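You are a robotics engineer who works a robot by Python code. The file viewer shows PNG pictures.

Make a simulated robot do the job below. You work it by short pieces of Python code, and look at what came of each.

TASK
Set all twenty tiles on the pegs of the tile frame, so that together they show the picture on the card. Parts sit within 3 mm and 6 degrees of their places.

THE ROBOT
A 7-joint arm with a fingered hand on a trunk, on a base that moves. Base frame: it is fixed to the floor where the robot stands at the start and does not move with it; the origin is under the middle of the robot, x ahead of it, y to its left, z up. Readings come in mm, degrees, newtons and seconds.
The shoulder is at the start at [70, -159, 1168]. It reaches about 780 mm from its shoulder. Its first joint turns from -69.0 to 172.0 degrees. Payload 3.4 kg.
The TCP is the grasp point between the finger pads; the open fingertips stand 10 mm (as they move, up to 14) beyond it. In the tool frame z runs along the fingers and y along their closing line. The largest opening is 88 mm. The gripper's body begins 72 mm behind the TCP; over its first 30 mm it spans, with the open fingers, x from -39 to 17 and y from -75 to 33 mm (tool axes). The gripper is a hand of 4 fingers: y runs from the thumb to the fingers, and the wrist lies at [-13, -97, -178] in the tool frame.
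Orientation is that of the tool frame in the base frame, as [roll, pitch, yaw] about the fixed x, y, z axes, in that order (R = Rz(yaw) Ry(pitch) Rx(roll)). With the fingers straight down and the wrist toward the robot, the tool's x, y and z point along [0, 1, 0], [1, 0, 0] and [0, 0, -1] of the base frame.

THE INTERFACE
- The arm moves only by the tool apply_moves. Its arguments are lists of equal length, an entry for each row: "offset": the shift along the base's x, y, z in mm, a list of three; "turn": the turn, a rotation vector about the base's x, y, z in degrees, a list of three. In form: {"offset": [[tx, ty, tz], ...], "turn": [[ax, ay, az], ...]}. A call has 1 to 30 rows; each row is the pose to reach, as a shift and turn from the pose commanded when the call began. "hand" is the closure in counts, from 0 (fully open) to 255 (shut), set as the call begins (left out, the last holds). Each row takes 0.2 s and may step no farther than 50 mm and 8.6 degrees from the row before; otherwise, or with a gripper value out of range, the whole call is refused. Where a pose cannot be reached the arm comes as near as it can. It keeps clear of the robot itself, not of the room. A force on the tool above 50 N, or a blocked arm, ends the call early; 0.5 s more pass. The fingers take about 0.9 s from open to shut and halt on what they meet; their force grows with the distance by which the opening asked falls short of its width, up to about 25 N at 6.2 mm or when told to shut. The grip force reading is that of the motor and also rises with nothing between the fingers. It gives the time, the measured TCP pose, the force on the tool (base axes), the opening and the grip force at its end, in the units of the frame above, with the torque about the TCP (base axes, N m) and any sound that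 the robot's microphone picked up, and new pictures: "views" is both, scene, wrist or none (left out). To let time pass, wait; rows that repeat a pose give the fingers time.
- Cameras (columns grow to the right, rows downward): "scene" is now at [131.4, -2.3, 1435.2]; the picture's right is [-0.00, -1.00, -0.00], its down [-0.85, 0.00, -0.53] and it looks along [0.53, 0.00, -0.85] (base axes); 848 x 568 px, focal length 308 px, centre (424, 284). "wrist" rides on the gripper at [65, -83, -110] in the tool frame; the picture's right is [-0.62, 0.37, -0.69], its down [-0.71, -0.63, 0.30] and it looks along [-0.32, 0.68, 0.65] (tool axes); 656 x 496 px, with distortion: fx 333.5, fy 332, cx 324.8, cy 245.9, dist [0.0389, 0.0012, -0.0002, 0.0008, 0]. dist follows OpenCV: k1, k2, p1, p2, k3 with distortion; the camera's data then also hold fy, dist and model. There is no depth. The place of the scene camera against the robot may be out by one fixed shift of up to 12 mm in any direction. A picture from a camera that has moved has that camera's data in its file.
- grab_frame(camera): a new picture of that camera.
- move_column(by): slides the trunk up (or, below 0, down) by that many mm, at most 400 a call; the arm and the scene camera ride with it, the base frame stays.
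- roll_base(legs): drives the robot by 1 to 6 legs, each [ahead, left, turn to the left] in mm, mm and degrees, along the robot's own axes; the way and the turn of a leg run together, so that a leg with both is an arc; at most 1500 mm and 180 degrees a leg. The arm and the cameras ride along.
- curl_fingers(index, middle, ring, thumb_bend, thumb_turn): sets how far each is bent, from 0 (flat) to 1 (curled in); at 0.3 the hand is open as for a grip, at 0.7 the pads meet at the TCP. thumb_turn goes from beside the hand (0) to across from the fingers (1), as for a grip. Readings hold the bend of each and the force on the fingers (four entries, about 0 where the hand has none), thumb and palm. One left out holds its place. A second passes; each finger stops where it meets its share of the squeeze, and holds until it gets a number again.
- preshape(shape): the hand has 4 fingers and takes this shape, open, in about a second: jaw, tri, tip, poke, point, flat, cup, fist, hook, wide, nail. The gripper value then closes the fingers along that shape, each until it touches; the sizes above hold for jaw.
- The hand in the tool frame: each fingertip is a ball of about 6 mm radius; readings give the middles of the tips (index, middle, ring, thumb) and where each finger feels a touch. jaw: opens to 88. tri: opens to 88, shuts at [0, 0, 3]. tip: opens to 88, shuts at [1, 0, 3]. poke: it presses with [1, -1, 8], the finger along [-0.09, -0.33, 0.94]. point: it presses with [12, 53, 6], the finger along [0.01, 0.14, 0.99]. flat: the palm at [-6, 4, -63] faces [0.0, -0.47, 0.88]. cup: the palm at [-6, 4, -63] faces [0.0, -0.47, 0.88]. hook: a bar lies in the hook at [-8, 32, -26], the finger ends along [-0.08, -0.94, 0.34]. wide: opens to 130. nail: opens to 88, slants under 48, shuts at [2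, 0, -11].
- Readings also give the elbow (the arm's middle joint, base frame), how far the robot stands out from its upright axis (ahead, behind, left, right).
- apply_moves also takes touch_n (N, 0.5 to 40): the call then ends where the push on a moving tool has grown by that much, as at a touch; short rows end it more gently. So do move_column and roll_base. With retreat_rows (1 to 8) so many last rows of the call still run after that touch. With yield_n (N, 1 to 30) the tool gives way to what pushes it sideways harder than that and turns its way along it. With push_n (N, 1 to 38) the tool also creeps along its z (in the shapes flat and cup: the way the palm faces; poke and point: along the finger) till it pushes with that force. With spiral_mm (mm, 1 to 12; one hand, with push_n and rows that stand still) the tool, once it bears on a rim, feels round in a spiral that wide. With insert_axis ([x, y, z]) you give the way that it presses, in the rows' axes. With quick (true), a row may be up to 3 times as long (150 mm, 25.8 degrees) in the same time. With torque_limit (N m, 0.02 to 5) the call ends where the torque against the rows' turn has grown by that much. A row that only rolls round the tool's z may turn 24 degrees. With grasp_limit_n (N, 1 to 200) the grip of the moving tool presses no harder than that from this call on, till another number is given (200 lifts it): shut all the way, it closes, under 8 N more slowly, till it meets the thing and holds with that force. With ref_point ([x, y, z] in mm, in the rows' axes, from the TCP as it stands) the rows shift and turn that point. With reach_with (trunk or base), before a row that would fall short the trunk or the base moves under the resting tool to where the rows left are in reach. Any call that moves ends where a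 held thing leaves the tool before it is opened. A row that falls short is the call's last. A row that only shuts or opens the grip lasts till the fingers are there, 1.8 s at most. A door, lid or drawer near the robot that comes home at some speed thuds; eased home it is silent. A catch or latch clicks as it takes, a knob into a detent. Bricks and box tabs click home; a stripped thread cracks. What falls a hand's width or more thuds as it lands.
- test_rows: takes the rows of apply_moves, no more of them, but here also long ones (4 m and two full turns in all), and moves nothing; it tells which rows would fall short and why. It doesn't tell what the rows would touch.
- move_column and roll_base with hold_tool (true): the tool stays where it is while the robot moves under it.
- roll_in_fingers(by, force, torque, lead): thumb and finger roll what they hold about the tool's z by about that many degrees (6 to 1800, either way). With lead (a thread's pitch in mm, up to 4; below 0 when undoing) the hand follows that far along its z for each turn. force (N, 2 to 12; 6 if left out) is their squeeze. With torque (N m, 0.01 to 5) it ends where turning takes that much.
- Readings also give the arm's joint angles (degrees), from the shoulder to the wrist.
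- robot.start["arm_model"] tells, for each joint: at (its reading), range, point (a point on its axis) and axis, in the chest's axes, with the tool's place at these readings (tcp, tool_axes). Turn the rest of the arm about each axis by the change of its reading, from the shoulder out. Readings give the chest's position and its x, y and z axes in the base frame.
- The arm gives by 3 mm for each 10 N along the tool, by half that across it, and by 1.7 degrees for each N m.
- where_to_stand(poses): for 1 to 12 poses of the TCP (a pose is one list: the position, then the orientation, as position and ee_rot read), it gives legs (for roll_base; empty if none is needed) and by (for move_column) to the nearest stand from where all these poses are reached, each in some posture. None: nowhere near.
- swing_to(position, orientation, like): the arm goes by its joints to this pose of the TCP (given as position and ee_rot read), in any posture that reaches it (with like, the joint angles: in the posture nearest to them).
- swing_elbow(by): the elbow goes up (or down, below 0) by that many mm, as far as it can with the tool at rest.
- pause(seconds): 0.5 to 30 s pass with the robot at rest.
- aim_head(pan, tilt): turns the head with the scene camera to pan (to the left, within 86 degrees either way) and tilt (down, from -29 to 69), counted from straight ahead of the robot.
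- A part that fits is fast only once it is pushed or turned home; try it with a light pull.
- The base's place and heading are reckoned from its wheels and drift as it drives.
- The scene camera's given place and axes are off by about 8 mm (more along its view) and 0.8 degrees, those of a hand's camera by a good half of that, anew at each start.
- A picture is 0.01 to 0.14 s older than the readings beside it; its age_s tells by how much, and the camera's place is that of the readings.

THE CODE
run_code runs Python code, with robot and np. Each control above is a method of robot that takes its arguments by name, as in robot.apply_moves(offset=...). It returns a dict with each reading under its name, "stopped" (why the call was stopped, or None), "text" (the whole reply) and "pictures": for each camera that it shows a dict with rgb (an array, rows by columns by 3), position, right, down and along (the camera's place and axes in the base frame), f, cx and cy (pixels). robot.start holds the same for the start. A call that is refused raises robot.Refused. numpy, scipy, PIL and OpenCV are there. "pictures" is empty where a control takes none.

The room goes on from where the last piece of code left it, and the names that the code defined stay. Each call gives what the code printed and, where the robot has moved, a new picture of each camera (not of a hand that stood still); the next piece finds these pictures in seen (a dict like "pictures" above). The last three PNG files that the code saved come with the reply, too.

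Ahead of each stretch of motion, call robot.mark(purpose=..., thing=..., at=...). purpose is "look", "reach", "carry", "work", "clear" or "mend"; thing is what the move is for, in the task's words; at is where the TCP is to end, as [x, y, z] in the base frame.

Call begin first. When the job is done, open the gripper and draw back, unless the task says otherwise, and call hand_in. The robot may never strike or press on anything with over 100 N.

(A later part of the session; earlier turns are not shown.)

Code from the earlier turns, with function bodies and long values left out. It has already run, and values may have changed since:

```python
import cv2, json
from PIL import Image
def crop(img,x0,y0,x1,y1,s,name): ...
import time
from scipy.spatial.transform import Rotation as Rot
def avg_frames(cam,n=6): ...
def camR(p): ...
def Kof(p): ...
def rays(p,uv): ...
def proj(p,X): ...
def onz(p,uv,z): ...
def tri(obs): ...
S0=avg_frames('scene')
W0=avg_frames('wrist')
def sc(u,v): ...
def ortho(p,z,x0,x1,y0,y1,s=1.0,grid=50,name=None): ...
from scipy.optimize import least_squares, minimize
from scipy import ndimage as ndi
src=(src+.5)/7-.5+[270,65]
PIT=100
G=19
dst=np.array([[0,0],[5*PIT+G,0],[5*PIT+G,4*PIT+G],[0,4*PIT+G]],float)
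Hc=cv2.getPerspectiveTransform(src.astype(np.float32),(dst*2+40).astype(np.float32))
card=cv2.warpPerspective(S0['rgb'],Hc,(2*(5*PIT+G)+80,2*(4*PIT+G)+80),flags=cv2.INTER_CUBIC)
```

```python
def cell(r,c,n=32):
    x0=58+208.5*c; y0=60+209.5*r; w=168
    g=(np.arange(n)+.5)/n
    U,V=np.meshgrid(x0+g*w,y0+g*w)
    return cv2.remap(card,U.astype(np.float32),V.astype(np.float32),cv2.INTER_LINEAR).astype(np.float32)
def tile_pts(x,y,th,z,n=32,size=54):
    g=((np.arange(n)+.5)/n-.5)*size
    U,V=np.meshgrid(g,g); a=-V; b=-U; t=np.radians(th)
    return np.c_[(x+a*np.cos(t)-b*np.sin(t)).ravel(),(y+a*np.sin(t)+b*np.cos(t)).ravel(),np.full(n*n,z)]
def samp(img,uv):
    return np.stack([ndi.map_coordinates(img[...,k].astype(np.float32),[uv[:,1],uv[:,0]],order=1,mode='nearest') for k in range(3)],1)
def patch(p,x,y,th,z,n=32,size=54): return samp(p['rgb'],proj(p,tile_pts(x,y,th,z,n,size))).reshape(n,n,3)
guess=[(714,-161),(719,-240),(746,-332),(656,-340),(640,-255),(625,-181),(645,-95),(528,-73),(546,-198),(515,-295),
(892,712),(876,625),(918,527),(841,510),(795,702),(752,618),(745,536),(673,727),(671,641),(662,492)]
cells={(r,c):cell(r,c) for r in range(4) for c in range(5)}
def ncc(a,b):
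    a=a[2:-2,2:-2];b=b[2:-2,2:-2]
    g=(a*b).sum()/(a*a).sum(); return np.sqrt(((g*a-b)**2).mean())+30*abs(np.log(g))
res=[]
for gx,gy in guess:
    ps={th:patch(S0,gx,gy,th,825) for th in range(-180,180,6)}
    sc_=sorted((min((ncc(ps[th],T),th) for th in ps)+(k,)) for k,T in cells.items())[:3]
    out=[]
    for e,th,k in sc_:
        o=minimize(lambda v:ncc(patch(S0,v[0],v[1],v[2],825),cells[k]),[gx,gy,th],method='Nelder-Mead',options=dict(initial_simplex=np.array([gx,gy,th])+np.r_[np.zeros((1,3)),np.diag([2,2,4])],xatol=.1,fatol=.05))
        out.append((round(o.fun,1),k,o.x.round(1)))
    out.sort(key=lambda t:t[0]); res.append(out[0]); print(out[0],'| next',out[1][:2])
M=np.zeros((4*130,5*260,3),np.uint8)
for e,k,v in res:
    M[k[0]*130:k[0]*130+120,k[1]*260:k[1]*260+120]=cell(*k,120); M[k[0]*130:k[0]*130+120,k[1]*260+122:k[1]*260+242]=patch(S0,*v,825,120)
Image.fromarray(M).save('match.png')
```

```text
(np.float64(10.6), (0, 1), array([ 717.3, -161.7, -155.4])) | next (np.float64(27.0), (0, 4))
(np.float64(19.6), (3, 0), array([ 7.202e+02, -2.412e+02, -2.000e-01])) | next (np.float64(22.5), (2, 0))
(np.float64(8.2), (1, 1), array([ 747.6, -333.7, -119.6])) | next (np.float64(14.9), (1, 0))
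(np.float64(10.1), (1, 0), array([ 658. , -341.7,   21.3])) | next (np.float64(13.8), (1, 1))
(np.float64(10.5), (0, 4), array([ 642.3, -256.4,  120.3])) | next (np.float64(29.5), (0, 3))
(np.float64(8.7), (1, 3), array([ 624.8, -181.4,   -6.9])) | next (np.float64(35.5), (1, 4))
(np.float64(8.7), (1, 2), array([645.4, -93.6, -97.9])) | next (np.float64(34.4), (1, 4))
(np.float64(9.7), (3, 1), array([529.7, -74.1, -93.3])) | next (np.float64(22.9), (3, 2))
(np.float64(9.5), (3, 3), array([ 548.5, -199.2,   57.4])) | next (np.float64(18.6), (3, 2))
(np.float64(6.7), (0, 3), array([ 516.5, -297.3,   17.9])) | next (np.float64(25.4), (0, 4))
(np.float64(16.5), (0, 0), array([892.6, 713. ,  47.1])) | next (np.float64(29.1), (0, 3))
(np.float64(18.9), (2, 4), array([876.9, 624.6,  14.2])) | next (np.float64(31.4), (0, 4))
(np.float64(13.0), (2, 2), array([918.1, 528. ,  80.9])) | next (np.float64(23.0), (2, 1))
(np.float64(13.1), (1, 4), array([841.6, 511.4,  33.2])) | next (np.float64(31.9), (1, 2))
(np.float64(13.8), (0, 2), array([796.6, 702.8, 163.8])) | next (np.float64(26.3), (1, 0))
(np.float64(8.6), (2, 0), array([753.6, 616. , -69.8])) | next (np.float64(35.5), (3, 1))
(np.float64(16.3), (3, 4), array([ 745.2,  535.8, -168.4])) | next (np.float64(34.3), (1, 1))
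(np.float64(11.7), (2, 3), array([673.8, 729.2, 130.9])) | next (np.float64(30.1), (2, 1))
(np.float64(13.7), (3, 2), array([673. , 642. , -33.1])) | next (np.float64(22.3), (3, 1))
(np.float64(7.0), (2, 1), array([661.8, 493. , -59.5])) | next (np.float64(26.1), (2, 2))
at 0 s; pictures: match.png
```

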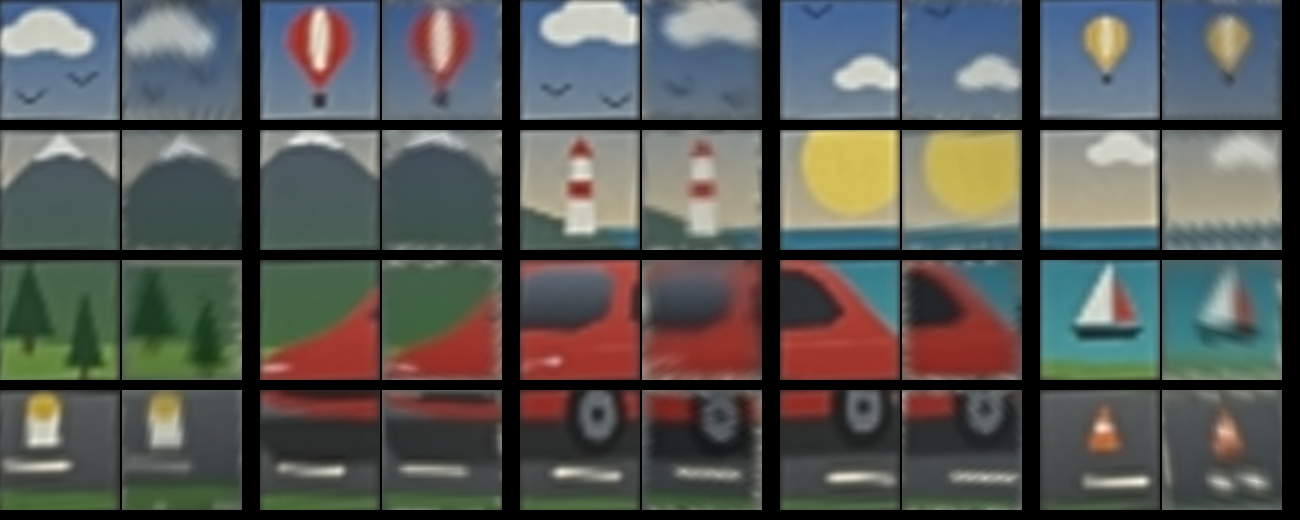

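```python
tiles={k:np.array(v) for e,k,v in res}
AM=robot.start['arm_model']
AX=np.array(AM['axis']);AX/=np.linalg.norm(AX,axis=1)[:,None];PT=np.array(AM['point']);Q0=np.array(AM['at']);RNG=np.array(AM['range'])
TCP0=np.array(AM['tcp']);RT0=np.array(AM['tool_axes']).T
def rv(a,d):
    t=np.radians(d);K=np.array([[0,-a[2],a[1]],[a[2],0,-a[0]],[-a[1],a[0],0]]);return np.eye(3)+np.sin(t)*K+(1-np.cos(t))*K@K
def fk(q):
    R=np.eye(3);t=np.zeros(3);pts=[]
    for i in range(7):
        pts.append(R@PT[i]+t); Ri=rv(AX[i],q[i]-Q0[i]); t=t+R@(PT[i]-Ri@PT[i]); R=R@Ri
    return R@TCP0+t,R@RT0,np.array(pts)
SH=PT[1];WR=PT[5];WT=RT0.T@(WR-TCP0)
print('wrist in tool',WT)
q4s=np.arange(2,144.1,0.5); w4=np.array([PT[3]+rv(AX[3],q-Q0[3])@(WR-PT[3]) for q in q4s]); d4=np.linalg.norm(w4-SH,axis=1); i0=d4.argmax(); print('max reach',d4.max(),q4s[i0],'min',d4[-1])
def dav(R,a1,a2,a3):
    # R = R1 R2 R3 about the given axes, both solutions
    A=(a1@a2)*(a2@a3); B=a1@a3-A; C=a1@np.cross(a2,a3); D=a1@R@a3-A; n=np.hypot(B,C)
    if abs(D)>n: return []
    out=[]
    def ang(a,u,v):
        u=u-a*(a@u);v=v-a*(a@v);return np.degrees(np.arctan2(a@np.cross(u,v),u@v))
    for s in(1,-1):
        t2=np.degrees(np.arctan2(C,B)+s*np.arccos(D/n)); R2=rv(a2,t2)
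        out.append((ang(a1,R2@a3,R@a3),t2,ang(a3,R.T@a1,R2.T@a1)))
    return out
def Rpsi(psi): 
    c,s=np.cos(np.radians(psi)),np.sin(np.radians(psi)); return np.array([[-s,c,0],[c,s,0],[0,0,-1.]])
def wrapq(q,i): 
    m=RNG[i].mean(); return (q-m+180)%360-180+m
def ik_all(p,R,sw=np.arange(-180,180,10)):
    w=p+R@WT; d=np.linalg.norm(w-SH)
    if d>d4.max()-1 or d<d4[-1]: return []
    q4=np.interp(-d,-d4[i0:],q4s[i0:]); R4=rv(AX[3],q4-Q0[3]); w0=PT[3]+R4@(WR-PT[3])
    u0=(w0-SH)/np.linalg.norm(w0-SH); e0=PT[3]-SH; e0=e0-u0*(u0@e0); e0/=np.linalg.norm(e0)
    u=(w-SH)/d; up=np.array([0,0,1.])-u*u[2]; up/=np.linalg.norm(up); sd=np.cross(u,up)
    out=[]
    for a in sw:
        e=up*np.cos(np.radians(a))+sd*np.sin(np.radians(a))
        Rs=np.c_[u,e,np.cross(u,e)]@np.c_[u0,e0,np.cross(u0,e0)].T
        Rw=(Rs@R4).T@R@RT0.T
        for s1 in dav(Rs,*AX[:3]):
            qa=[wrapq(s1[i]+Q0[i],i) for i in range(3)]
            if any(not(RNG[i,0]<qa[i]<RNG[i,1]) for i in range(3)): continue
            for s2 in dav(Rw,*AX[4:]):
                q=np.array(qa+[q4]+[wrapq(s2[i]+Q0[4+i],4+i) for i in range(3)])
                m=np.minimum(q-RNG[:,0],RNG[:,1]-q).min()
                if m>0: out.append((a,q,m,SH+Rs@(PT[3]-SH)))
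    return out
for a,q,m,e in ik_all(TCP0,RT0): print(a,q.round(),round(m),e.round())
```

```text
wrist in tool [ -12.58307  -96.82766 -177.81314]
max reach 574.9029768735029 11.5 min 231.39974556476392
-180 [  26.   25. -140.  110.   28.  115.  153.] 0 [ 199. -291. -210.]
-180 [  26.   25. -140.  110. -152. -115.  -27.] 0 [ 199. -291. -210.]
-120 [  66.   -5. -112.  110.  -32.  113.  101.] 2 [ 332. -158. -102.]
-120 [  66.   -5. -112.  110.  148. -113.  -79.] 2 [ 332. -158. -102.]
-110 [  74.   -8. -105.  110.  -40.  108.   94.] 7 [ 342. -146.  -68.]
-110 [  74.   -8. -105.  110.  140. -108.  -86.] 7 [ 342. -146.  -68.]
-100 [ 83. -10. -98. 110. -48. 103.  88.] 12 [ 348. -138.  -31.]
-100 [  83.  -10.  -98.  110.  132. -103.  -92.] 12 [ 348. -138.  -31.]
-90 [ 91. -10. -91. 110. -55.  96.  83.] 13 [ 350. -135.    7.]
-90 [ 91. -10. -91. 110. 125. -96. -97.] 13 [ 350. -135.    7.]
-80 [100. -10. -84. 110. -61.  90.  79.] 13 [ 347. -136.   44.]
-80 [ 100.  -10.  -84.  110.  119.  -90. -101.] 13 [ 347. -136.   44.]
-70 [108.  -9. -77. 110. -67.  82.  75.] 14 [ 339. -142.   81.]
-70 [ 108.   -9.  -77.  110.  113.  -82. -105.] 14 [ 339. -142.   81.]
-60 [116.  -6. -71. 110. -72.  75.  73.] 17 [ 326. -152.  115.]
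-60 [ 116.   -6.  -71.  110.  108.  -75. -107.] 17 [ 326. -152.  115.]
-50 [124.  -3. -65. 110. -77.  67.  70.] 20 [ 310. -167.  146.]
-50 [ 124.   -3.  -65.  110.  102.  -67. -110.] 20 [ 310. -167.  146.]
-40 [131.   1. -59. 110. -83.  59.  69.] 24 [ 290. -185.  173.]
-40 [ 131.    1.  -59.  110.   97.  -59. -111.] 24 [ 290. -185.  173.]
-30 [138.   5. -54. 110. -88.  51.  68.] 28 [ 267. -206.  194.]
-30 [ 138.    5.  -54.  110.   92.  -51. -112.] 28 [ 267. -206.  194.]
-20 [144.  11. -49. 110. -95.  43.  68.] 26 [ 242. -229.  210.]
-20 [ 144.   11.  -49.  110.   85.  -43. -112.] 26 [ 242. -229.  210.]
-10 [ 151.   16.  -45.  110. -102.   35.   70.] 19 [ 216. -254.  220.]
-10 [ 151.   16.  -45.  110.   78.  -35. -110.] 19 [ 216. -254.  220.]
0 [ 157.   22.  -41.  110. -112.   28.   75.] 13 [ 189. -280.  224.]
0 [ 157.   22.  -41.  110.   68.  -28. -105.] 13 [ 189. -280.  224.]
10 [ 163.   29.  -38.  110. -126.   21.   84.] 7 [ 162. -306.  220.]
10 [163.  29. -38. 110.  54. -21. -96.] 7 [ 162. -306.  220.]
20 [ -11.  145.  144.  110. -151.   15.  104.] 2 [ 135. -332.  210.]
20 [-11. 145. 144. 110.  29. -15. -76.] 2 [ 135. -332.  210.]
20 [ 169.   35.  -36.  110. -151.   15.  104.] 1 [ 135. -332.  210.]
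20 [169.  35. -36. 110.  29. -15. -76.] 1 [ 135. -332.  210.]
30 [ -5. 138. 146. 110.  -8. -14. -45.] 1 [ 111. -356.  194.]
40 [  1. 131. 147. 110. 140.  17. 163.] 0 [  89. -378.  173.]
40 [  1. 131. 147. 110. -40. -17. -17.] 0 [  89. -378.  173.]
50 [  9. 124. 146. 110. -60. -23.  -2.] 1 [  71. -398.  146.]
60 [ 18. 117. 143. 110. -73. -31.   5.] 4 [  56. -413.  115.]
70 [ 31. 111. 137. 110. -81. -39.   8.] 10 [  45. -425.   81.]
80 [  52.  105.  123.  110.   92.   46. -171.] 1 [  39. -433.   44.]
80 [ 52. 105. 123. 110. -88. -46.   9.] 24 [  39. -433.   44.]
90 [  85.  102.   96.  110.   86.   54. -171.] 1 [  38. -436.    7.]
90 [ 85. 102.  96. 110. -94. -55.   9.] 34 [  38. -436.    7.]
100 [122. 104.  66. 110. -99. -62.   8.] 34 [  41. -435.  -31.]
100 [ -58.   76. -114.  110.  -99.  -62.    8.] 8 [  41. -435.  -31.]
110 [ 147.  109.   47.  110. -105.  -70.    6.] 23 [  49. -429.  -68.]
110 [ -33.   71. -133.  110. -105.  -70.    6.] 14 [  49. -429.  -68.]
120 [ 163.  115.   38.  110. -110.  -78.    4.] 7 [  61. -419. -102.]
120 [ -17.   65. -142.  110. -110.  -78.    4.] 5 [  61. -419. -102.]
130 [  -7.   59. -145.  110. -115.  -85.    0.] 2 [  77. -404. -133.]
140 [   1.   52. -147.  110. -121.  -92.   -3.] 0 [  97. -387. -160.]
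150 [   8.   45. -146.  110. -128.  -99.   -8.] 1 [ 120. -366. -181.]
160 [  15.   38. -145.  110.   45.  105.  167.] 2 [ 145. -342. -197.]
160 [  15.   38. -145.  110. -135. -105.  -13.] 2 [ 145. -342. -197.]
170 [  21.   31. -143.  110.   37.  110.  160.] 4 [ 172. -317. -207.]
170 [  21.   31. -143.  110. -143. -110.  -20.] 4 [ 172. -317. -207.]
at 0 s; pictures: none, as the robot has not moved
```

```python
r=robot.test_rows(offset=[[50,200,-50],[100,400,-150],[100,400,-150],[100,400,-150],[100,400,-150]],turn=[[0,0,0],[0,0,0],[0,0,60],[0,0,120],[0,0,170]])
print({k:v for k,v in r.items()})
r=robot.test_rows(offset=[[50,200,-50],[100,300,-150],[100,300,-150],[100,300,-150],[100,300,-150]],turn=[[0,0,0],[0,0,0],[0,0,-60],[0,0,-120],[0,0,-170]])
print({k:v for k,v in r.items()})
print(robot.where_to_stand(poses=[[892,713,825,180,0,137],[918,528,825,180,0,81],[495,70,825,180,0,83]]))
```

```text
{'stopped': None, 'text': 'would fall short: row 5 (row 5: the arm is stretched; short by 2.0 mm and 17.0 degrees; the last pose is in reach with the trunk moved by -100.0 mm; with reach_with the robot looks for a place from which the rows are in reach)\nfingertips at the last pose, as now bent (base frame): [[479.0, -14.0, 851.0], [481.0, 0.0, 850.0], [483.0, 14.0, 853.0], [577.0, -26.0, 852.0]]', 'would fall short': 'row 5 (row 5: the arm is stretched; short by 2.0 mm and 17.0 degrees; the last pose is in reach with the trunk moved by -100.0 mm; with reach_with the robot looks for a place from which the rows are in reach)', 'fingertips at the last pose, as now bent (base frame)': [[479.0, -14.0, 851.0], [481.0, 0.0, 850.0], [483.0, 14.0, 853.0], [577.0, -26.0, 852.0]], 'pictures': {}}
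{'stopped': None, 'text': 'every row is in reach\nfingertips at the last pose, as now bent (base frame): [[481.0, -131.0, 851.0], [477.0, -117.0, 850.0], [475.0, -104.0, 853.0], [577.0, -109.0, 852.0]]', 'every row is in reach': '', 'fingertips at the last pose, as now bent (base frame)': [[481.0, -131.0, 851.0], [477.0, -117.0, 850.0], [475.0, -104.0, 853.0], [577.0, -109.0, 852.0]], 'pictures': {}}
{'stopped': None, 'text': 'legs: [[225.0, 450.0, 0.0], [0.0, 0.0, 90.0]]\nby: -100.0', 'legs': [[225.0, 450.0, 0.0], [0.0, 0.0, 90.0]], 'by': -100.0, 'pictures': {}}
at 0 s; pictures: scene, wrist
```

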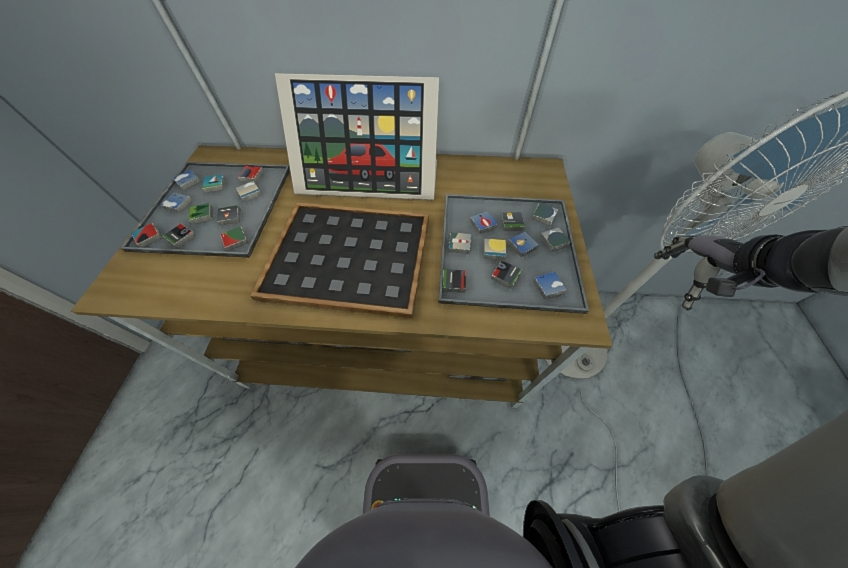

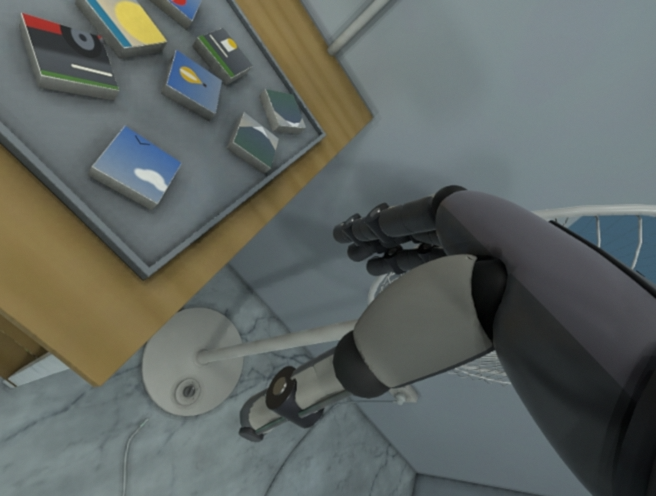

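```python
def topxy(u,v): return np.array([1050-v/1.3,800-u/1.3])
def rot2(t): c,s=np.cos(np.radians(t)),np.sin(np.radians(t)); return np.array([[c,-s],[s,c]])
def wrap(a): return (np.asarray(a)+180)%360-180
ZS=815 # rough rim level
def relev(xy,z): return S0['position'][:2]+(xy-S0['position'][:2])*(1435.2-z)/(1435.2-825)
trayR=np.array([relev(topxy(*p),818) for p in [(1130,310),(1543,343),(1511,780),(1093,752)]])
trayL=np.array([relev(topxy(*p),818) for p in [(88,122),(498,140),(472,574),(55,550)]])
pegs0={(r,c):relev(topxy(640+85.3*c-12*r,422+11*c+85.3*r),812) for r in range(4) for c in range(5)}
def d_sq(P,t,h=27):
    q=np.abs((P-t[:2])@rot2(t[2]))-h; return np.linalg.norm(np.maximum(q,0),axis=1)+np.minimum(q.max(1),0)
def d_rim(P,T):
    c=T.mean(0);d=[]
    for i in range(4):
        a,b=T[i],T[(i+1)%4];n=np.array([b[1]-a[1],a[0]-b[0]]);n/=np.linalg.norm(n);n*=np.sign(n@(c-a));d.append((P-a)@n)
    return np.min(d,0)
def tips_xy(t,psi,w=62,cx=-6):
    R=Rpsi(psi)[:2,:2]; L=np.array([[5,w/2+6],[-9,w/2+6],[-23,w/2+6],[0,-w/2-6]])-[cx,0]; return t[:2]+L@R.T
RIGHT=[k for k in tiles if tiles[k][1]<0]; LEFT=[k for k in tiles if tiles[k][1]>0]
def wd(xy,psi,sh,z=822): 
    w=np.r_[xy,z]+Rpsi(psi)@WT; return np.linalg.norm(w-sh)
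for grp,T,sh in((RIGHT,trayR,np.array([190,-40,1080])),(LEFT,trayL,np.array([335,440,1080]))):
  for k in grp:
    t=tiles[k]; print(k,t.round())
    for j in range(4):
        psi=float(wrap(t[2]+90*j)); pp=float(wrap(-7.3+90*j)); P=tips_xy(t,psi)
        bl={o:round(d_sq(P,tiles[o]).min()-6) for o in grp if o!=k and d_sq(P,tiles[o]).min()-6<5}
        print('    j',j,'psi %4.0f ->%4.0f'%(psi,pp),'reach %3.0f %3.0f'%(wd(t[:2],psi,sh),wd(pegs0[k],pp,sh)),'rim %3.0f'%(d_rim(P,T).min()-6),bl)
```

```text
(0, 1) [ 717. -162. -155.]
    j 0 psi -155 ->  -7 reach 619 533 rim  53 {}
    j 1 psi  -65 ->  83 reach 484 578 rim  59 {}
    j 2 psi   25 -> 173 reach 484 703 rim  48 {}
    j 3 psi  115 -> -97 reach 619 667 rim  53 {}
(3, 0) [ 720. -241.   -0.]
    j 0 psi   -0 ->  -7 reach 490 464 rim  41 {}
    j 1 psi   90 ->  83 reach 624 456 rim  65 {(0, 1): 2}
    j 2 psi  180 -> 173 reach 660 592 rim  42 {(0, 4): 4}
    j 3 psi  -90 -> -97 reach 534 598 rim  65 {}
(1, 1) [ 748. -334. -120.]
    j 0 psi -120 ->  -7 reach 633 485 rim  10 {}
    j 1 psi  -30 ->  83 reach 539 519 rim   6 {}
    j 2 psi   60 -> 173 reach 652 648 rim  13 {}
    j 3 psi  150 -> -97 reach 732 620 rim  14 {}
(1, 0) [ 658. -342.   21.]
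    j 0 psi   21 ->  -7 reach 524 534 rim  23 {}
    j 1 psi  111 ->  83 reach 649 556 rim  -2 {}
    j 2 psi -159 -> 173 reach 615 688 rim   8 {}
    j 3 psi  -69 -> -97 reach 480 671 rim  -7 {}
(0, 4) [ 642. -256.  120.]
    j 0 psi  120 ->  -7 reach 596 432 rim  84 {(1, 3): 0}
    j 1 psi -150 ->  83 reach 558 520 rim  88 {}
    j 2 psi  -60 -> 173 reach 424 622 rim  77 {}
    j 3 psi   30 -> -97 reach 473 551 rim 102 {(3, 0): 4}
(1, 3) [ 625. -181.   -7.]
    j 0 psi   -7 ->  -7 reach 375 401 rim 112 {}
    j 1 psi   83 ->  83 reach 503 467 rim  84 {}
    j 2 psi  173 -> 173 reach 556 582 rim 103 {(3, 3): -3}
    j 3 psi  -97 -> -97 reach 443 530 rim  84 {(0, 4): 4}
(1, 2) [645. -94. -98.]
    j 0 psi  -98 ->  -7 reach 465 439 rim  -5 {}
    j 1 psi   -8 ->  83 reach 370 489 rim  23 {}
    j 2 psi   82 -> 173 reach 486 612 rim  -6 {}
    j 3 psi  172 -> -97 reach 561 573 rim  13 {}
(3, 1) [530. -74. -93.]
    j 0 psi  -93 ->  -7 reach 348 405 rim -15 {}
    j 1 psi   -3 ->  83 reach 259 411 rim  10 {}
    j 2 psi   87 -> 173 reach 379 544 rim -15 {}
    j 3 psi  177 -> -97 reach 445 540 rim   6 {}
(3, 3) [ 548. -199.   57.]
    j 0 psi   57 ->  -7 reach 410 299 rim  54 {}
    j 1 psi  147 ->  83 reach 496 342 rim  40 {}
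    j 2 psi -123 -> 173 reach 414 463 rim  45 {}
    j 3 psi  -33 -> -97 reach 305 433 rim  48 {(1, 3): 4}
(0, 3) [ 516. -297.   18.]
    j 0 psi   18 ->  -7 reach 391 458 rim  15 {}
    j 1 psi  108 ->  83 reach 511 531 rim  28 {}
    j 2 psi -162 -> 173 reach 474 643 rim  11 {}
    j 3 psi  -72 -> -97 reach 341 585 rim  27 {}
(0, 0) [893. 713.  47.]
    j 0 psi   47 ->  -7 reach 543 340 rim  -9 {}
    j 1 psi  137 ->  83 reach 678 468 rim  -9 {}
    j 2 psi -133 -> 173 reach 713 522 rim   2 {}
    j 3 psi  -43 -> -97 reach 586 412 rim  -0 {}
(2, 4) [877. 625.  14.]
    j 0 psi   14 ->  -7 reach 482 407 rim  37 {}
    j 1 psi  104 ->  83 reach 591 534 rim  72 {}
    j 2 psi -166 -> 173 reach 675 507 rim  40 {}
    j 3 psi  -76 -> -97 reach 582 372 rim  56 {}
(2, 2) [918. 528.  81.]
    j 0 psi   81 ->  -7 reach 586 297 rim  11 {}
    j 1 psi  171 ->  83 reach 691 430 rim  -4 {}
    j 2 psi  -99 -> 173 reach 620 432 rim  22 {}
    j 3 psi   -9 -> -97 reach 500 300 rim  -6 {}
(1, 4) [842. 511.  33.]
    j 0 psi   33 ->  -7 reach 440 443 rim  60 {(2, 2): 1}
    j 1 psi  123 ->  83 reach 576 574 rim  44 {}
    j 2 psi -147 -> 173 reach 602 560 rim  46 {}
    j 3 psi  -57 -> -97 reach 473 424 rim  37 {}
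(0, 2) [797. 703. 164.]
    j 0 psi  164 ->  -7 reach 616 396 rim  21 {}
    j 1 psi -106 ->  83 reach 602 532 rim  10 {}
    j 2 psi  -16 -> 173 reach 466 554 rim  31 {}
    j 3 psi   74 -> -97 reach 483 426 rim   6 {}
(2, 0) [754. 616. -70.]
    j 0 psi  -70 ->  -7 reach 463 217 rim  99 {(3, 4): 5}
    j 1 psi   20 ->  83 reach 366 347 rim  87 {}
    j 2 psi  110 -> 173 reach 479 390 rim  94 {}
    j 3 psi -160 -> -97 reach 557 281 rim  83 {}
(3, 4) [ 745.  536. -168.]
    j 0 psi -168 ->  -7 reach 525 381 rim  75 {}
    j 1 psi  -78 ->  83 reach 430 499 rim  55 {(2, 0): 4}
    j 2 psi   12 -> 173 reach 334 458 rim  82 {}
    j 3 psi  102 -> -97 reach 449 326 rim  58 {(2, 0): 3}
(2, 3) [674. 729. 131.]
    j 0 psi  131 ->  -7 reach 476 350 rim -10 {}
    j 1 psi -139 ->  83 reach 548 480 rim  -1 {}
    j 2 psi  -49 -> 173 reach 450 466 rim  -2 {}
    j 3 psi   41 -> -97 reach 358 331 rim  -6 {}
(3, 2) [673. 642. -33.]
    j 0 psi  -33 ->  -7 reach 359 260 rim  12 {(2, 0): 3}
    j 1 psi   57 ->  83 reach 327 386 rim  18 {}
    j 2 psi  147 -> 173 reach 462 374 rim   4 {}
    j 3 psi -123 -> -97 reach 485 242 rim   8 {}
(2, 1) [662. 493. -60.]
    j 0 psi  -60 ->  -7 reach 307 251 rim   8 {}
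    j 1 psi   30 ->  83 reach 262 385 rim   5 {}
    j 2 psi  120 -> 173 reach 396 406 rim   9 {}
    j 3 psi -150 -> -97 reach 427 283 rim  -1 {}
at 0 s; pictures: none, as the robot has not moved
```

```python
def edge_x(y): return 371+(y+406)*0.0644
def stand_x(y,h,margin=20):
    a=np.radians(h+3.7); ext=152*(abs(np.cos(a))+abs(np.sin(a)))+75
    return edge_x(y)-ext-margin
def to_chest(st,p,R):
    Rz=rv(np.array([0,0,1.]),st[2]); return Rz.T@(np.array(p,float)-[st[0],st[1],st[3]]),Rz.T@R
def best_post(st,xy,psi,z=822,sw=np.arange(-30,181,15)):
    p,R=to_chest(st,np.r_[xy,z],Rpsi(psi)); w=p+R@WT; d=np.linalg.norm(w-SH)
    if d>562: return (-1,None,d)
    best=(-1,None,d)
    for a,q,m,e in ik_all(p,R,sw):
        if q[5]<-200 or e[2]+st[3]<900 or (e[1]>-150 and e[0]<200): continue
        if m>best[0]: best=(m,a,d)
    return best
t0=time.time()
for h in (-4,25,45,65,86):
  for sy in (380,440):
    R2=rot2(h)@np.array([70,-157.]); y=sy-R2[1]; st=(stand_x(y,h),y,h,1090)
    print('stand',np.round(st),'shoulder',(np.array(st[:2])+R2).round())
    for k in LEFT:
        s=''
        for j in range(4):
            a=best_post(st,tiles[k][:2],tiles[k][2]+90*j); b=best_post(st,pegs0[k],-7.3+90*j)
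            if a[0]>0 and b[0]>0: s+='  j%d m%2.0f/%2.0f sw%4d/%4d d%3.0f/%3.0f'%(j,a[0],b[0],a[1],b[1],a[2],b[2])
        print('  ',k,s)
print(time.time()-t0)
```

```text
stand [ 184.  542.   -4. 1090.] shoulder [243. 380.]
   (0, 0) 
   (2, 4) 
   (2, 2) 
   (1, 4)   j0 m39/44 sw  90/ -15 d537/449
   (0, 2) 
   (2, 0)   j1 m36/41 sw  90/  45 d474/400
   (3, 4)   j1 m15/30 sw  75/ -30 d540/488  j2 m50/33 sw  90/ -30 d438/479  j3 m37/26 sw  90/ -15 d546/345
   (2, 3)   j3 m25/35 sw 105/   0 d468/378
   (3, 2)   j0 m18/ 7 sw  75/ -30 d467/264  j1 m43/34 sw  90/ -15 d435/397
   (2, 1)   j0 m27/14 sw  45/ -15 d416/294  j1 m30/47 sw  30/  75 d358/421  j2 m47/27 sw  60/  45 d489/473  j3 m16/31 sw  45/  15 d533/364
stand [ 188.  602.   -4. 1090.] shoulder [247. 440.]
   (0, 0) 
   (2, 4) 
   (2, 2) 
   (1, 4)   j0 m48/62 sw  90/  75 d529/491  j3 m24/51 sw  90/  45 d558/492
   (0, 2) 
   (2, 0)   j0 m15/14 sw  75/ -15 d539/295  j1 m45/47 sw  75/  75 d450/422
   (3, 4)   j1 m23/31 sw  60/  30 d511/537  j2 m47/36 sw  60/ -30 d421/516  j3 m45/36 sw  75/ -15 d538/381
   (2, 3)   j0 m16/40 sw  90/ -30 d556/397  j2 m 9/28 sw  90/ -30 d509/536  j3 m37/37 sw  90/   0 d432/403
   (3, 2)   j0 m25/17 sw  75/ -30 d427/304  j1 m44/37 sw  60/ -30 d411/437  j2 m25/27 sw  75/  45 d546/446  j3 m 4/20 sw  60/ -15 d559/317
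   (2, 1)   j0 m37/20 sw  45/ -15 d389/319  j1 m28/48 sw  15/  75 d350/451  j2 m49/24 sw  45/  45 d484/488  j3 m21/32 sw  30/  15 d513/368
stand [ 128.  493.   25. 1090.] shoulder [257. 380.]
   (0, 0) 
   (2, 4) 
   (2, 2) 
   (1, 4)   j0 m59/40 sw  45/ -30 d523/439
   (0, 2) 
   (2, 0)   j1 m59/37 sw  60/ -30 d461/387
   (3, 4)   j1 m34/31 sw  30/ -30 d527/481  j2 m48/34 sw  45/ -30 d425/468  j3 m54/24 sw  30/ -30 d532/334
   (2, 3)   j2 m19/26 sw  60/ -30 d546/495  j3 m50/32 sw  75/ -30 d457/366
   (3, 2)   j0 m36/ 5 sw  45/ -30 d457/255  j1 m47/37 sw  45/ -30 d422/387  j2 m33/26 sw  30/ -30 d557/409
   (2, 1)   j0 m42/11 sw  30/ -30 d404/281  j1 m26/42 sw   0/ -30 d344/409  j2 m53/28 sw  60/  45 d475/460  j3 m19/28 sw  45/ -15 d520/351
stand [ 131.  553.   25. 1090.] shoulder [261. 440.]
   (0, 0) 
   (2, 4)   j0 m41/32 sw  30/ -30 d553/440
   (2, 2) 
   (1, 4)   j0 m62/40 sw  60/ -30 d515/483  j3 m45/50 sw  45/ -30 d545/481
   (0, 2)   j3 m40/50 sw  30/ -15 d554/496
   (2, 0)   j0 m32/11 sw  30/ -30 d527/283  j1 m51/42 sw  45/ -30 d436/410  j2 m41/27 sw  15/  45 d553/462
   (3, 4)   j1 m40/32 sw  30/  30 d498/530  j2 m43/37 sw  45/ -30 d407/507  j3 m55/33 sw  30/ -30 d524/372
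   (2, 3)   j0 m45/34 sw  60/ -30 d543/389  j2 m27/29 sw  45/ -30 d499/524  j3 m46/38 sw  45/ -30 d420/391
   (3, 2)   j0 m45/15 sw  45/ -30 d416/296  j1 m40/38 sw  30/ -30 d398/428  j2 m38/30 sw  30/ -30 d533/434  j3 m18/17 sw  30/ -30 d547/305
   (2, 1)   j0 m34/17 sw  15/ -30 d376/308  j1 m24/38 sw -15/ -30 d336/440  j2 m50/25 sw  60/  45 d470/474  j3 m22/29 sw  45/ -15 d500/355
stand [ 116.  442.   45. 1090.] shoulder [277. 380.]
   (0, 0) 
   (2, 4)   j0 m37/20 sw -15/ -30 d558/382
   (2, 2) 
   (1, 4)   j0 m67/24 sw  75/ 135 d504/427  j3 m43/38 sw   0/ -30 d550/435
   (0, 2)   j3 m34/49 sw -30/ -30 d561/465
   (2, 0)   j0 m37/ 4 sw  15/ -30 d547/252  j1 m54/33 sw  60/ -30 d444/370  j2 m43/18 sw -15/  75 d551/437
   (3, 4)   j1 m38/32 sw  15/ -30 d511/471  j2 m43/30 sw  75/ -30 d407/454  j3 m59/20 sw  60/ -30 d513/320
   (2, 3)   j0 m38/22 sw  15/ -30 d557/334  j2 m30/27 sw  45/ -30 d534/479  j3 m53/27 sw  45/ -30 d442/349
   (3, 2)   j0 m45/ 2 sw  30/ -30 d443/243  j1 m42/24 sw  60/ -30 d405/374  j2 m40/28 sw  30/ -30 d540/392
   (2, 1)   j0 m37/ 7 sw  30/ -30 d388/265  j1 m22/35 sw -30/ -30 d326/393  j2 m50/23 sw  75/  60 d456/441  j3 m22/23 sw  45/ -30 d502/332
stand [ 120.  502.   45. 1090.] shoulder [280. 440.]
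   (0, 0) 
   (2, 4)   j0 m52/27 sw  15/ -30 d535/431
   (2, 2)   j3 m39/28 sw -30/ -30 d555/350
   (1, 4)   j0 m67/33 sw  75/ 150 d496/472  j3 m57/35 sw  15/ -30 d527/466
   (0, 2)   j3 m52/48 sw  15/ -30 d536/478
   (2, 0)   j0 m40/ 8 sw  15/ -30 d511/266  j1 m46/36 sw  75/ -30 d418/394  j2 m53/23 sw  30/  60 d534/444
   (3, 4)   j1 m42/24 sw  15/ -30 d481/521  j2 m38/31 sw -15/ -30 d389/494  j3 m53/22 sw  60/ -30 d505/359
   (2, 3)   j0 m53/19 sw  30/ -30 d526/378  j2 m39/30 sw  30/ -30 d487/509  j3 m42/33 sw  45/ -30 d404/375
   (3, 2)   j0 m41/12 sw  30/ -30 d401/286  j1 m35/22 sw  75/ -30 d380/417  j2 m43/31 sw  30/ -30 d515/419  j3 m21/13 sw  30/ -30 d531/289
   (2, 1)   j0 m30/14 sw   0/ -30 d359/293  j1 m20/31 sw -30/ -30 d318/426  j2 m37/28 sw -30/  45 d451/457  j3 m24/24 sw  45/ -30 d481/337
stand [ 130.  383.   65. 1090.] shoulder [302. 380.]
   (0, 0) 
   (2, 4)   j0 m52/22 sw -15/ -30 d535/369
   (2, 2)   j3 m45/18 sw -30/ -30 d548/310
   (1, 4)   j0 m52/26 sw  75/ -30 d479/412  j3 m55/22 sw -15/ -30 d527/414
   (0, 2)   j2 m55/14 sw  30/ -30 d530/561  j3 m50/37 sw -15/ -30 d539/441
   (2, 0)   j1 m47/26 sw  75/ -30 d422/347  j2 m56/28 sw  60/  60 d527/413
   (3, 4)   j1 m44/27 sw -15/ -30 d489/459  j2 m36/28 sw -15/ -30 d383/436  j3 m53/15 sw  75/ -30 d488/302
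   (2, 3)   j0 m52/18 sw  15/ -30 d536/319  j2 m41/27 sw  15/ -30 d519/458  j3 m47/22 sw  60/ -30 d423/327
   (3, 2)   j1 m36/21 sw -15/ -30 d383/358  j2 m46/23 sw  30/ -30 d517/370  j3 m17/ 3 sw -30/ -30 d550/247
   (2, 1)   j0 m32/ 3 sw -15/ -30 d367/244  j1 m16/18 sw -30/ -30 d302/373  j2 m40/22 sw  75/  45 d431/417  j3 m26/17 sw  45/ -30 d479/308
stand [ 134.  443.   65. 1090.] shoulder [306. 440.]
   (0, 0) 
   (2, 4)   j0 m52/23 sw -15/ -30 d511/420
   (2, 2)   j3 m55/22 sw -30/ -30 d531/328
   (1, 4)   j0 m48/29 sw -30/ -30 d471/458  j3 m51/28 sw -30/ -30 d503/447
   (0, 2)   j3 m63/32 sw  75/ -30 d513/455
   (2, 0)   j0 m42/ 3 sw -15/ -30 d489/245  j1 m39/18 sw  75/ -30 d395/373  j2 m52/23 sw  75/  45 d510/420
   (3, 4)   j0 m13/18 sw  45/ -30 d555/389  j1 m46/26 sw -15/ -30 d458/511  j2 m31/32 sw -30/ -30 d365/478  j3 m44/20 sw  75/ -30 d480/344
   (2, 3)   j0 m56/22 sw  60/ -30 d503/365  j2 m45/32 sw  15/ -30 d470/490  j3 m36/17 sw  75/ -30 d384/356
   (3, 2)   j0 m36/10 sw   0/ -30 d382/274  j1 m29/25 sw -30/ -30 d356/403  j2 m43/21 sw  60/ -30 d491/398  j3 m24/ 8 sw -30/ -30 d510/268
   (2, 1)   j0 m24/10 sw -30/ -30 d336/274  j1 m14/24 sw -30/ -30 d294/407  j2 m39/24 sw -30/ -30 d427/434  j3 m23/18 sw -30/ -30 d457/313
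stand [ 170.  321.   86. 1090.] shoulder [332. 380.]
   (0, 0) 
   (2, 4)   j0 m54/12 sw -30/ -30 d509/356
   (2, 2)   j3 m53/12 sw -30/ -30 d520/283
   (1, 4)   j0 m39/17 sw -30/ -30 d450/395  j3 m53/24 sw -30/ -30 d500/390
   (0, 2)   j2 m53/19 sw -15/  30 d508/534  j3 m55/22 sw  75/ -30 d512/412
   (2, 0)   j1 m40/17 sw -30/ -30 d397/321  j2 m45/17 sw  60/ -30 d499/384
   (3, 4)   j0 m16/ 5 sw  45/ -30 d547/327  j1 m50/10 sw -30/ -30 d465/447  j2 m29/22 sw -30/ -30 d356/416  j3 m39/12 sw -30/ -30 d459/284
   (2, 3)   j0 m54/14 sw  75/ -30 d512/303  j2 m42/27 sw   0/ -30 d503/433  j3 m39/16 sw -15/ -30 d402/302
   (3, 2)   j1 m30/17 sw -30/ -30 d358/340  j2 m43/20 sw  75/ -30 d491/345
   (2, 1)   j1 m10/21 sw -30/ -30 d274/350  j2 m34/20 sw -30/ -30 d402/390  j3 m24/11 sw  45/ -30 d452/279
stand [ 174.  381.   86. 1090.] shoulder [335. 440.]
   (0, 0)   j0 m47/18 sw -30/ -30 d544/342
   (2, 4)   j0 m48/ 9 sw -30/ -30 d483/409
   (2, 2)   j3 m45/16 sw -30/ -30 d502/303
   (1, 4)   j0 m32/14 sw -30/ -30 d442/444  j3 m47/24 sw -30/ -30 d475/425
   (0, 2)   j2 m47/19 sw -30/ -30 d468/556  j3 m49/26 sw -30/ -30 d485/427
   (2, 0)   j1 m32/21 sw -30/ -30 d368/349  j2 m42/20 sw -30/ -30 d481/392  j3 m13/12 sw -30/ -30 d559/284
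   (3, 4)   j0 m20/ 3 sw  45/ -30 d526/383  j1 m46/ 6 sw -30/ -30 d432/500  j2 m24/20 sw -30/ -30 d336/460  j3 m32/15 sw -30/ -30 d451/328
   (2, 3)   j0 m51/12 sw  75/ -30 d477/352  j1 m14/16 sw  45/ -30 d550/481  j2 m40/27 sw -15/ -30 d452/467  j3 m30/19 sw -30/ -30 d361/333
   (3, 2)   j0 m30/ 7 sw -30/ -30 d361/263  j1 m22/15 sw -30/ -30 d329/388  j2 m41/22 sw  60/ -30 d464/376  j3 m24/ 3 sw -30/ -30 d487/245
   (2, 1)   j0 m18/ 5 sw -30/ -30 d310/254  j1 m 8/21 sw -30/ -30 d265/387  j2 m27/25 sw -30/ -30 d398/408  j3 m30/12 sw  45/ -30 d429/285
14.86686658859253
at 0 s; pictures: none, as the robot has not moved
```

```python
SW=np.arange(-75,151,15)
def show(grp,h,sy,z):
    R2=rot2(h)@np.array([70,-157.]); y=sy-R2[1]; st=(stand_x(y,h),y,h,z)
    print('stand',np.round(st),'shoulder',(np.array(st[:2])+R2).round())
    for k in grp:
        s=''
        for j in range(4):
            a=best_post(st,tiles[k][:2],tiles[k][2]+90*j,sw=SW); b=best_post(st,pegs0[k],-7.3+90*j,sw=SW)
            if a[0]>0 and b[0]>0: s+='  j%d m%2.0f/%2.0f sw%4d/%4d d%3.0f/%3.0f'%(j,a[0],b[0],a[1],b[1],a[2],b[2])
        print('  ',k,s)
for h,sy in((-4,-30),(35,-30),(60,-10),(60,40)): show(RIGHT,h,sy,1080)
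for h,sy in((55,530),(65,500),(75,480)): show(LEFT,h,sy,1080)
```

```text
stand [ 158.  132.   -4. 1080.] shoulder [217. -30.]
   (0, 1)   j1 m51/23 sw  45/  90 d459/550
   (3, 0)   j0 m63/ 8 sw  75/ 105 d471/442
   (1, 1)   j1 m59/34 sw  45/  90 d522/491
   (1, 0)   j0 m64/ 9 sw  75/ 105 d512/509
   (0, 4)   j1 m30/57 sw   0/  75 d536/494  j3 m58/21 sw  75/  45 d458/523
   (1, 3)   j0 m29/34 sw   0/  45 d355/373  j1 m52/52 sw  60/  75 d486/440  j2 m16/18 sw  30/  45 d534/554  j3 m44/14 sw  30/  45 d419/503
   (1, 2)   j0 m37/35 sw  30/  75 d439/412  j1 m27/47 sw   0/  90 d347/461  j3 m16/ 5 sw  45/  75 d537/546
   (3, 1)   j0 m21/17 sw  15/  75 d321/382  j1 m 1/36 sw -15/  75 d236/384  j2 m30/15 sw   0/ 105 d359/518
   (3, 3)   j0 m38/ 9 sw -15/  30 d397/273  j1 m23/19 sw  45/  15 d477/315  j2 m38/36 sw  30/  60 d391/436  j3 m12/18 sw -15/  60 d287/407
   (0, 3)   j0 m36/46 sw -30/  75 d383/431  j1 m32/49 sw  45/  90 d500/505  j3 m21/11 sw -15/  60 d325/557
stand [  92.   58.   35. 1080.] shoulder [240. -30.]
   (0, 1)   j1 m42/56 sw -15/  45 d437/528
   (3, 0)   j0 m53/35 sw -45/  60 d451/431
   (1, 1)   j1 m59/62 sw -60/  60 d502/471
   (1, 0)   j0 m46/43 sw -45/  60 d496/493
   (0, 4)   j0 m19/36 sw  15/  60 d559/383  j1 m41/63 sw -30/  75 d515/472  j3 m44/35 sw -45/   0 d441/502
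   (1, 3)   j0 m24/28 sw -75/   0 d335/353  j1 m38/46 sw  60/  75 d467/418  j2 m23/25 sw -45/  30 d512/532  j3 m37/32 sw -15/  30 d397/484
   (1, 2)   j0 m35/39 sw -15/  30 d416/394  j1 m21/52 sw -45/  60 d325/440  j3 m21/24 sw  45/  30 d514/528
   (3, 1)   j0 m15/33 sw -15/  45 d299/370  j2 m25/41 sw -45/  45 d339/500  j3 m24/22 sw -45/  30 d398/503
   (3, 3)   j0 m34/ 6 sw -45/   0 d380/257  j1 m26/14 sw -45/ -15 d457/293  j2 m32/45 sw -30/  45 d369/415  j3 m 8/36 sw -75/  30 d267/391
   (0, 3)   j0 m33/43 sw -45/  60 d371/410  j1 m29/67 sw  45/  75 d484/482  j3 m17/31 sw -75/   0 d306/537
stand [  99.    8.   60. 1080.] shoulder [270. -10.]
   (0, 1)   j0 m27/50 sw -15/  60 d546/451  j1 m43/70 sw -60/  75 d410/493
   (3, 0)   j0 m51/41 sw -60/  30 d437/400  j3 m61/21 sw -60/  30 d465/530
   (1, 1)   j1 m57/51 sw -60/  75 d489/435
   (1, 0)   j0 m39/52 sw -45/  45 d491/458
   (0, 4)   j0 m22/28 sw  30/ -45 d546/350  j1 m46/43 sw -45/ -30 d493/443  j2 m31/19 sw -75/  45 d364/540  j3 m31/41 sw -60/ -15 d433/467
   (1, 3)   j0 m20/20 sw -75/ -30 d320/318  j1 m27/37 sw -45/ -30 d453/386  j2 m27/31 sw -45/  45 d490/498  j3 m33/35 sw -75/  30 d371/448
   (1, 2)   j0 m37/30 sw -45/   0 d385/358  j1 m16/38 sw -75/  90 d301/406  j2 m31/30 sw -45/  30 d424/528  j3 m24/32 sw  45/ -15 d487/492
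   (3, 1)   j0 m 8/25 sw -75/  15 d268/338  j2 m21/48 sw -60/  45 d322/464  j3 m33/27 sw -60/  30 d371/469
   (3, 3)   j1 m25/ 6 sw -60/ -60 d441/260  j2 m26/27 sw -75/ -30 d345/380  j3 m 5/29 sw -75/  30 d254/356
   (0, 3)   j0 m29/34 sw -45/ -15 d374/375  j1 m23/47 sw -45/ -30 d480/451  j2 m47/16 sw -60/  30 d423/560  j3 m15/39 sw -75/ -15 d297/501
stand [ 102.   58.   60. 1080.] shoulder [273.  40.]
   (0, 1)   j0 m26/42 sw -30/  75 d554/422  j1 m46/55 sw -75/  75 d418/476
   (3, 0)   j0 m53/29 sw -60/  15 d464/355  j3 m65/26 sw -75/  30 d479/486
   (1, 1)   j1 m55/39 sw -60/ -15 d517/415
   (1, 0)   j0 m42/44 sw -45/  60 d529/421  j3 m58/24 sw -75/ -30 d456/557
   (0, 4)   j1 m45/41 sw -45/ -30 d512/447  j2 m37/18 sw -75/  45 d388/534  j3 m35/43 sw -45/ -30 d467/450
   (1, 3)   j0 m27/15 sw -75/ -45 d347/298  j1 m31/36 sw -30/ -45 d482/381  j2 m28/23 sw -45/ -45 d507/484  j3 m35/34 sw -75/ -15 d381/421
   (1, 2)   j0 m36/23 sw -60/ -15 d383/330  j1 m19/39 sw -75/ -30 d315/393  j2 m29/30 sw -45/  45 d445/508  j3 m23/34 sw -45/  30 d495/461
   (3, 1)   j0 m 7/14 sw -75/   0 d263/295  j2 m27/45 sw -45/  60 d347/432  j3 m35/30 sw -60/  30 d379/428
   (3, 3)   j1 m24/ 4 sw -60/ -75 d466/252  j2 m30/30 sw -75/  75 d360/360  j3 m12/20 sw -75/ -15 d284/321
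   (0, 3)   j0 m33/30 sw -45/ -30 d417/358  j1 m20/45 sw -30/ -30 d518/447  j2 m53/17 sw -60/  45 d451/548  j3 m23/41 sw -75/ -15 d330/478
stand [ 130.  563.   55. 1080.] shoulder [298. 530.]
   (0, 0)   j0 m41/44 sw -75/ -75 d554/413
   (2, 4)   j0 m57/42 sw  75/ -60 d498/503
   (2, 2)   j3 m56/35 sw -45/ -75 d529/379
   (1, 4)   j0 m58/47 sw -45/ -60 d483/538  j3 m49/63 sw -30/ -75 d490/512
   (0, 2)   j3 m66/69 sw  75/ -75 d496/498
   (2, 0)   j0 m41/15 sw   0/ -75 d452/298  j1 m35/28 sw -30/ -45 d380/432  j2 m45/34 sw  75/ -45 d507/456
   (3, 4)   j0 m15/36 sw -45/ -60 d547/475  j2 m31/31 sw -60/ -30 d365/552  j3 m46/46 sw  75/ -75 d493/420
   (2, 3)   j0 m48/35 sw  75/ -45 d475/445  j2 m39/25 sw  30/ -30 d410/554  j3 m26/46 sw -15/ -75 d345/418
   (3, 2)   j0 m24/29 sw -15/ -60 d336/354  j1 m26/30 sw -45/ -30 d343/481  j2 m33/40 sw  75/ -60 d475/460  j3 m30/21 sw -30/ -75 d470/325
   (2, 1)   j0 m19/25 sw -45/ -75 d317/340  j1 m19/31 sw -75/ -30 d313/475  j2 m35/36 sw -30/ -45 d446/482  j3 m41/27 sw -45/ -75 d449/350
stand [ 138.  503.   65. 1080.] shoulder [310. 500.]
   (0, 0)   j0 m44/37 sw -75/ -75 d549/388
   (2, 4)   j0 m52/40 sw -30/ -60 d492/471
   (2, 2)   j3 m60/28 sw -45/ -75 d518/353
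   (1, 4)   j0 m54/45 sw -45/ -60 d468/506  j3 m51/67 sw -30/ -75 d483/483
   (0, 2)   j3 m53/64 sw -30/ -75 d491/474
   (2, 0)   j0 m44/ 9 sw -15/ -75 d455/270  j1 m34/28 sw -45/ -45 d373/404  j2 m49/34 sw  75/ -45 d497/434  j3 m12/19 sw  30/ -75 d561/313
   (3, 4)   j0 m17/35 sw -45/ -60 d539/443  j2 m28/38 sw -75/ -45 d353/521  j3 m38/38 sw -30/ -75 d478/389
   (2, 3)   j0 m50/40 sw  75/ -60 d474/413  j1 m19/20 sw -45/ -30 d531/543  j2 m38/34 sw  30/ -30 d422/525  j3 m27/38 sw -15/ -75 d347/389
   (3, 2)   j0 m25/21 sw -15/ -75 d341/323  j1 m24/26 sw -60/ -30 d336/449  j2 m35/43 sw  75/ -60 d470/431  j3 m30/15 sw -30/ -75 d474/297
   (2, 1)   j0 m18/18 sw -60/ -75 d311/311  j1 m14/28 sw -75/ -30 d295/445  j2 m37/38 sw -30/ -45 d428/456  j3 m39/22 sw -45/ -75 d440/327
stand [ 152.  453.   75. 1080.] shoulder [322. 480.]
   (0, 0)   j0 m48/32 sw -75/ -75 d542/368
   (2, 4)   j0 m55/37 sw -45/ -60 d483/448
   (2, 2)   j3 m62/23 sw -60/ -75 d507/331
   (1, 4)   j0 m53/40 sw -60/ -60 d454/483  j3 m54/59 sw -45/ -75 d475/460
   (0, 2)   j3 m52/57 sw -45/ -75 d483/454
   (2, 0)   j0 m43/ 4 sw -15/ -75 d453/249  j1 m32/27 sw -60/ -45 d366/382  j2 m41/34 sw  60/ -45 d486/415  j3 m12/15 sw -45/ -75 d555/297
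   (3, 4)   j0 m18/32 sw -45/ -60 d529/421  j1 m46/14 sw -30/ -45 d426/540  j2 m25/39 sw -75/ -60 d341/498  j3 m37/31 sw -30/ -75 d463/365
   (2, 3)   j0 m40/38 sw -15/ -60 d470/390  j1 m18/23 sw -45/ -30 d533/520  j2 m36/37 sw  15/ -45 d428/502  j3 m27/32 sw -30/ -75 d346/367
   (3, 2)   j0 m26/15 sw -15/ -75 d343/300  j1 m22/28 sw -75/ -45 d327/426  j2 m39/38 sw  75/ -60 d462/409  j3 m35/10 sw -45/ -75 d473/275
   (2, 1)   j0 m17/13 sw -75/ -75 d305/288  j1 m11/28 sw -75/ -45 d279/422  j2 m31/35 sw -30/ -60 d413/435  j3 m37/17 sw -45/ -75 d431/307
at 0 s; pictures: none, as the robot has not moved
```

```python
def Rof(r): return Rot.from_euler('xyz',r['ee_rot'],degrees=True).as_matrix()
def psi_of(R): return np.degrees(np.arctan2(R[1,1],R[0,1]))
last=robot.start
def virt_test(st,way,psi0):
    # way: list of (x,y,z,psi unwrapped) in the room, as if the robot stood at st with its present arm posture
    bx,by,bh=last['robot x, y, heading']; cz=last['chest position'][2]
    p0=np.array(last['position']); off=[];tr=[]; prev=psi0
    for x,y,z,ps in way:
        q=rot2(bh-st[2])@(np.array([x,y])-st[:2])+[bx,by]; p=np.r_[q,z-st[3]+cz]
        off.append(p-p0); tr.append(ps-psi0)
    O=[];T=[];po=np.zeros(3);pt=0;idx=[]
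    for o,t in zip(off,tr):
        n=int(max(1,np.ceil(abs(t-pt)/80)))
        for i in range(1,n+1): O.append((po+(o-po)*i/n).tolist()); T.append([0,0,float(pt+(t-pt)*i/n)])
        idx.append(len(O)); po,pt=o,t
    try: r=robot.test_rows(offset=O,turn=T)
    except robot.Refused as e: return 'refused '+str(e)
    return 'ok' if 'every row is in reach' in r else str(idx)+r['would fall short'][:170]
def unw(ps,c): return float(wrap(ps-c)+c)
def pp(k,j,cp=0,cq=20):
    a=unw(tiles[k][2]+90*j,cp); b=unw(-7.3+90*j,cq); t=tiles[k]; g=pegs0[k]
    return [(t[0],t[1],880,a),(t[0],t[1],822,a),(t[0],t[1],880,a),(g[0],g[1],865,b),(g[0],g[1],822,b),(g[0],g[1],870,b)]
planA=[((0,1),1),((1,1),1),((1,0),0),((1,3),0),((0,3),1),((0,4),0),((0,4),2),((1,2),0),((1,2),2),((1,2),3),((3,1),3),((3,1),1),((3,0),0),((3,3),0),((3,3),1),((3,3),2),((3,3),3)]
for st in ([85,0,55,1168],[95,-10,60,1100]):
    st=np.array(st,float); print(st)
    for k,j in planA: print('  ',k,j,virt_test(st,pp(k,j),st[2]))
```

```text
[  85.    0.   55. 1168.]
   (0, 1) 1 ok
   (1, 1) 1 ok
   (1, 0) 0 ok
   (1, 3) 0 ok
   (0, 3) 1 ok
   (0, 4) 0 ok
   (0, 4) 2 ok
   (1, 2) 0 ok
   (1, 2) 2 ok
   (1, 2) 3 ok
   (3, 1) 3 ok
   (3, 1) 1 [1, 2, 3, 5, 6, 7]row 1, 2, 3, 4 (row 1: joint 4 at its end (1 is at the shoulder); short by 63.0 mm and 13.0 degrees; another posture of the arm reaches the last pose; with reach_with the
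   (3, 0) 0 [1, 2, 3, 4, 5, 6]row 4 (row 4: the arm would meet the robot's body; short by 150.0 mm and 2.0 degrees; another posture of the arm reaches the last pose; with reach_with the robot looks fo
   (3, 3) 0 [1, 2, 3, 4, 5, 6]row 4, 5, 6 (row 4: joint 4 at its end (1 is at the shoulder); short by 177.0 mm and 33.0 degrees; another posture of the arm reaches the last pose; with reach_with the r
   (3, 3) 1 ok
   (3, 3) 2 [3, 4, 5, 9, 10, 11]row 7, 8 (row 7: joint 4 at its end (1 is at the shoulder); short by 77.0 mm and 65.0 degrees; another posture of the arm reaches the last pose; with reach_with the robot
   (3, 3) 3 ok
[  95.  -10.   60. 1100.]
   (0, 1) 1 ok
   (1, 1) 1 ok
   (1, 0) 0 ok
   (1, 3) 0 ok
   (0, 3) 1 ok
   (0, 4) 0 ok
   (0, 4) 2 ok
   (1, 2) 0 ok
   (1, 2) 2 ok
   (1, 2) 3 ok
   (3, 1) 3 [2, 3, 4, 8, 9, 10]row 6, 7, 8, 9 (row 6: joint 4 at its end (1 is at the shoulder); short by 28.0 mm and 22.0 degrees; another posture of the arm reaches the last pose; with reach_with the
   (3, 1) 1 [1, 2, 3, 5, 6, 7]row 1, 2, 3, 4, 5 (row 1: joint 4 at its end (1 is at the shoulder); short by 105.0 mm and 24.0 degrees; another posture of the arm reaches the last pose; with reach_with
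   (3, 0) 0 [1, 2, 3, 4, 5, 6]row 4 (row 4: the arm would meet the robot's body; short by 164.0 mm and 2.0 degrees; another posture of the arm reaches the last pose; with reach_with the robot looks fo
   (3, 3) 0 [1, 2, 3, 4, 5, 6]row 4, 5, 6 (row 4: joint 4 at its end (1 is at the shoulder); short by 222.0 mm and 41.0 degrees; the last pose is in reach with the trunk moved by -150.0 mm; with reach
   (3, 3) 1 ok
   (3, 3) 2 [3, 4, 5, 9, 10, 11]row 6, 7, 8, 9 (row 6: joint 4 at its end (1 is at the shoulder); short by 23.0 mm and 19.0 degrees; another posture of the arm reaches the last pose; with reach_with the
   (3, 3) 3 [2, 3, 4, 5, 6, 7]row 2, 5, 6, 7 (row 2: joint 4 at its end (1 is at the shoulder); short by 106.0 mm and 26.0 degrees; another posture of the arm reaches the last pose; with reach_with th
at 0 s; pictures: scene, wrist
```

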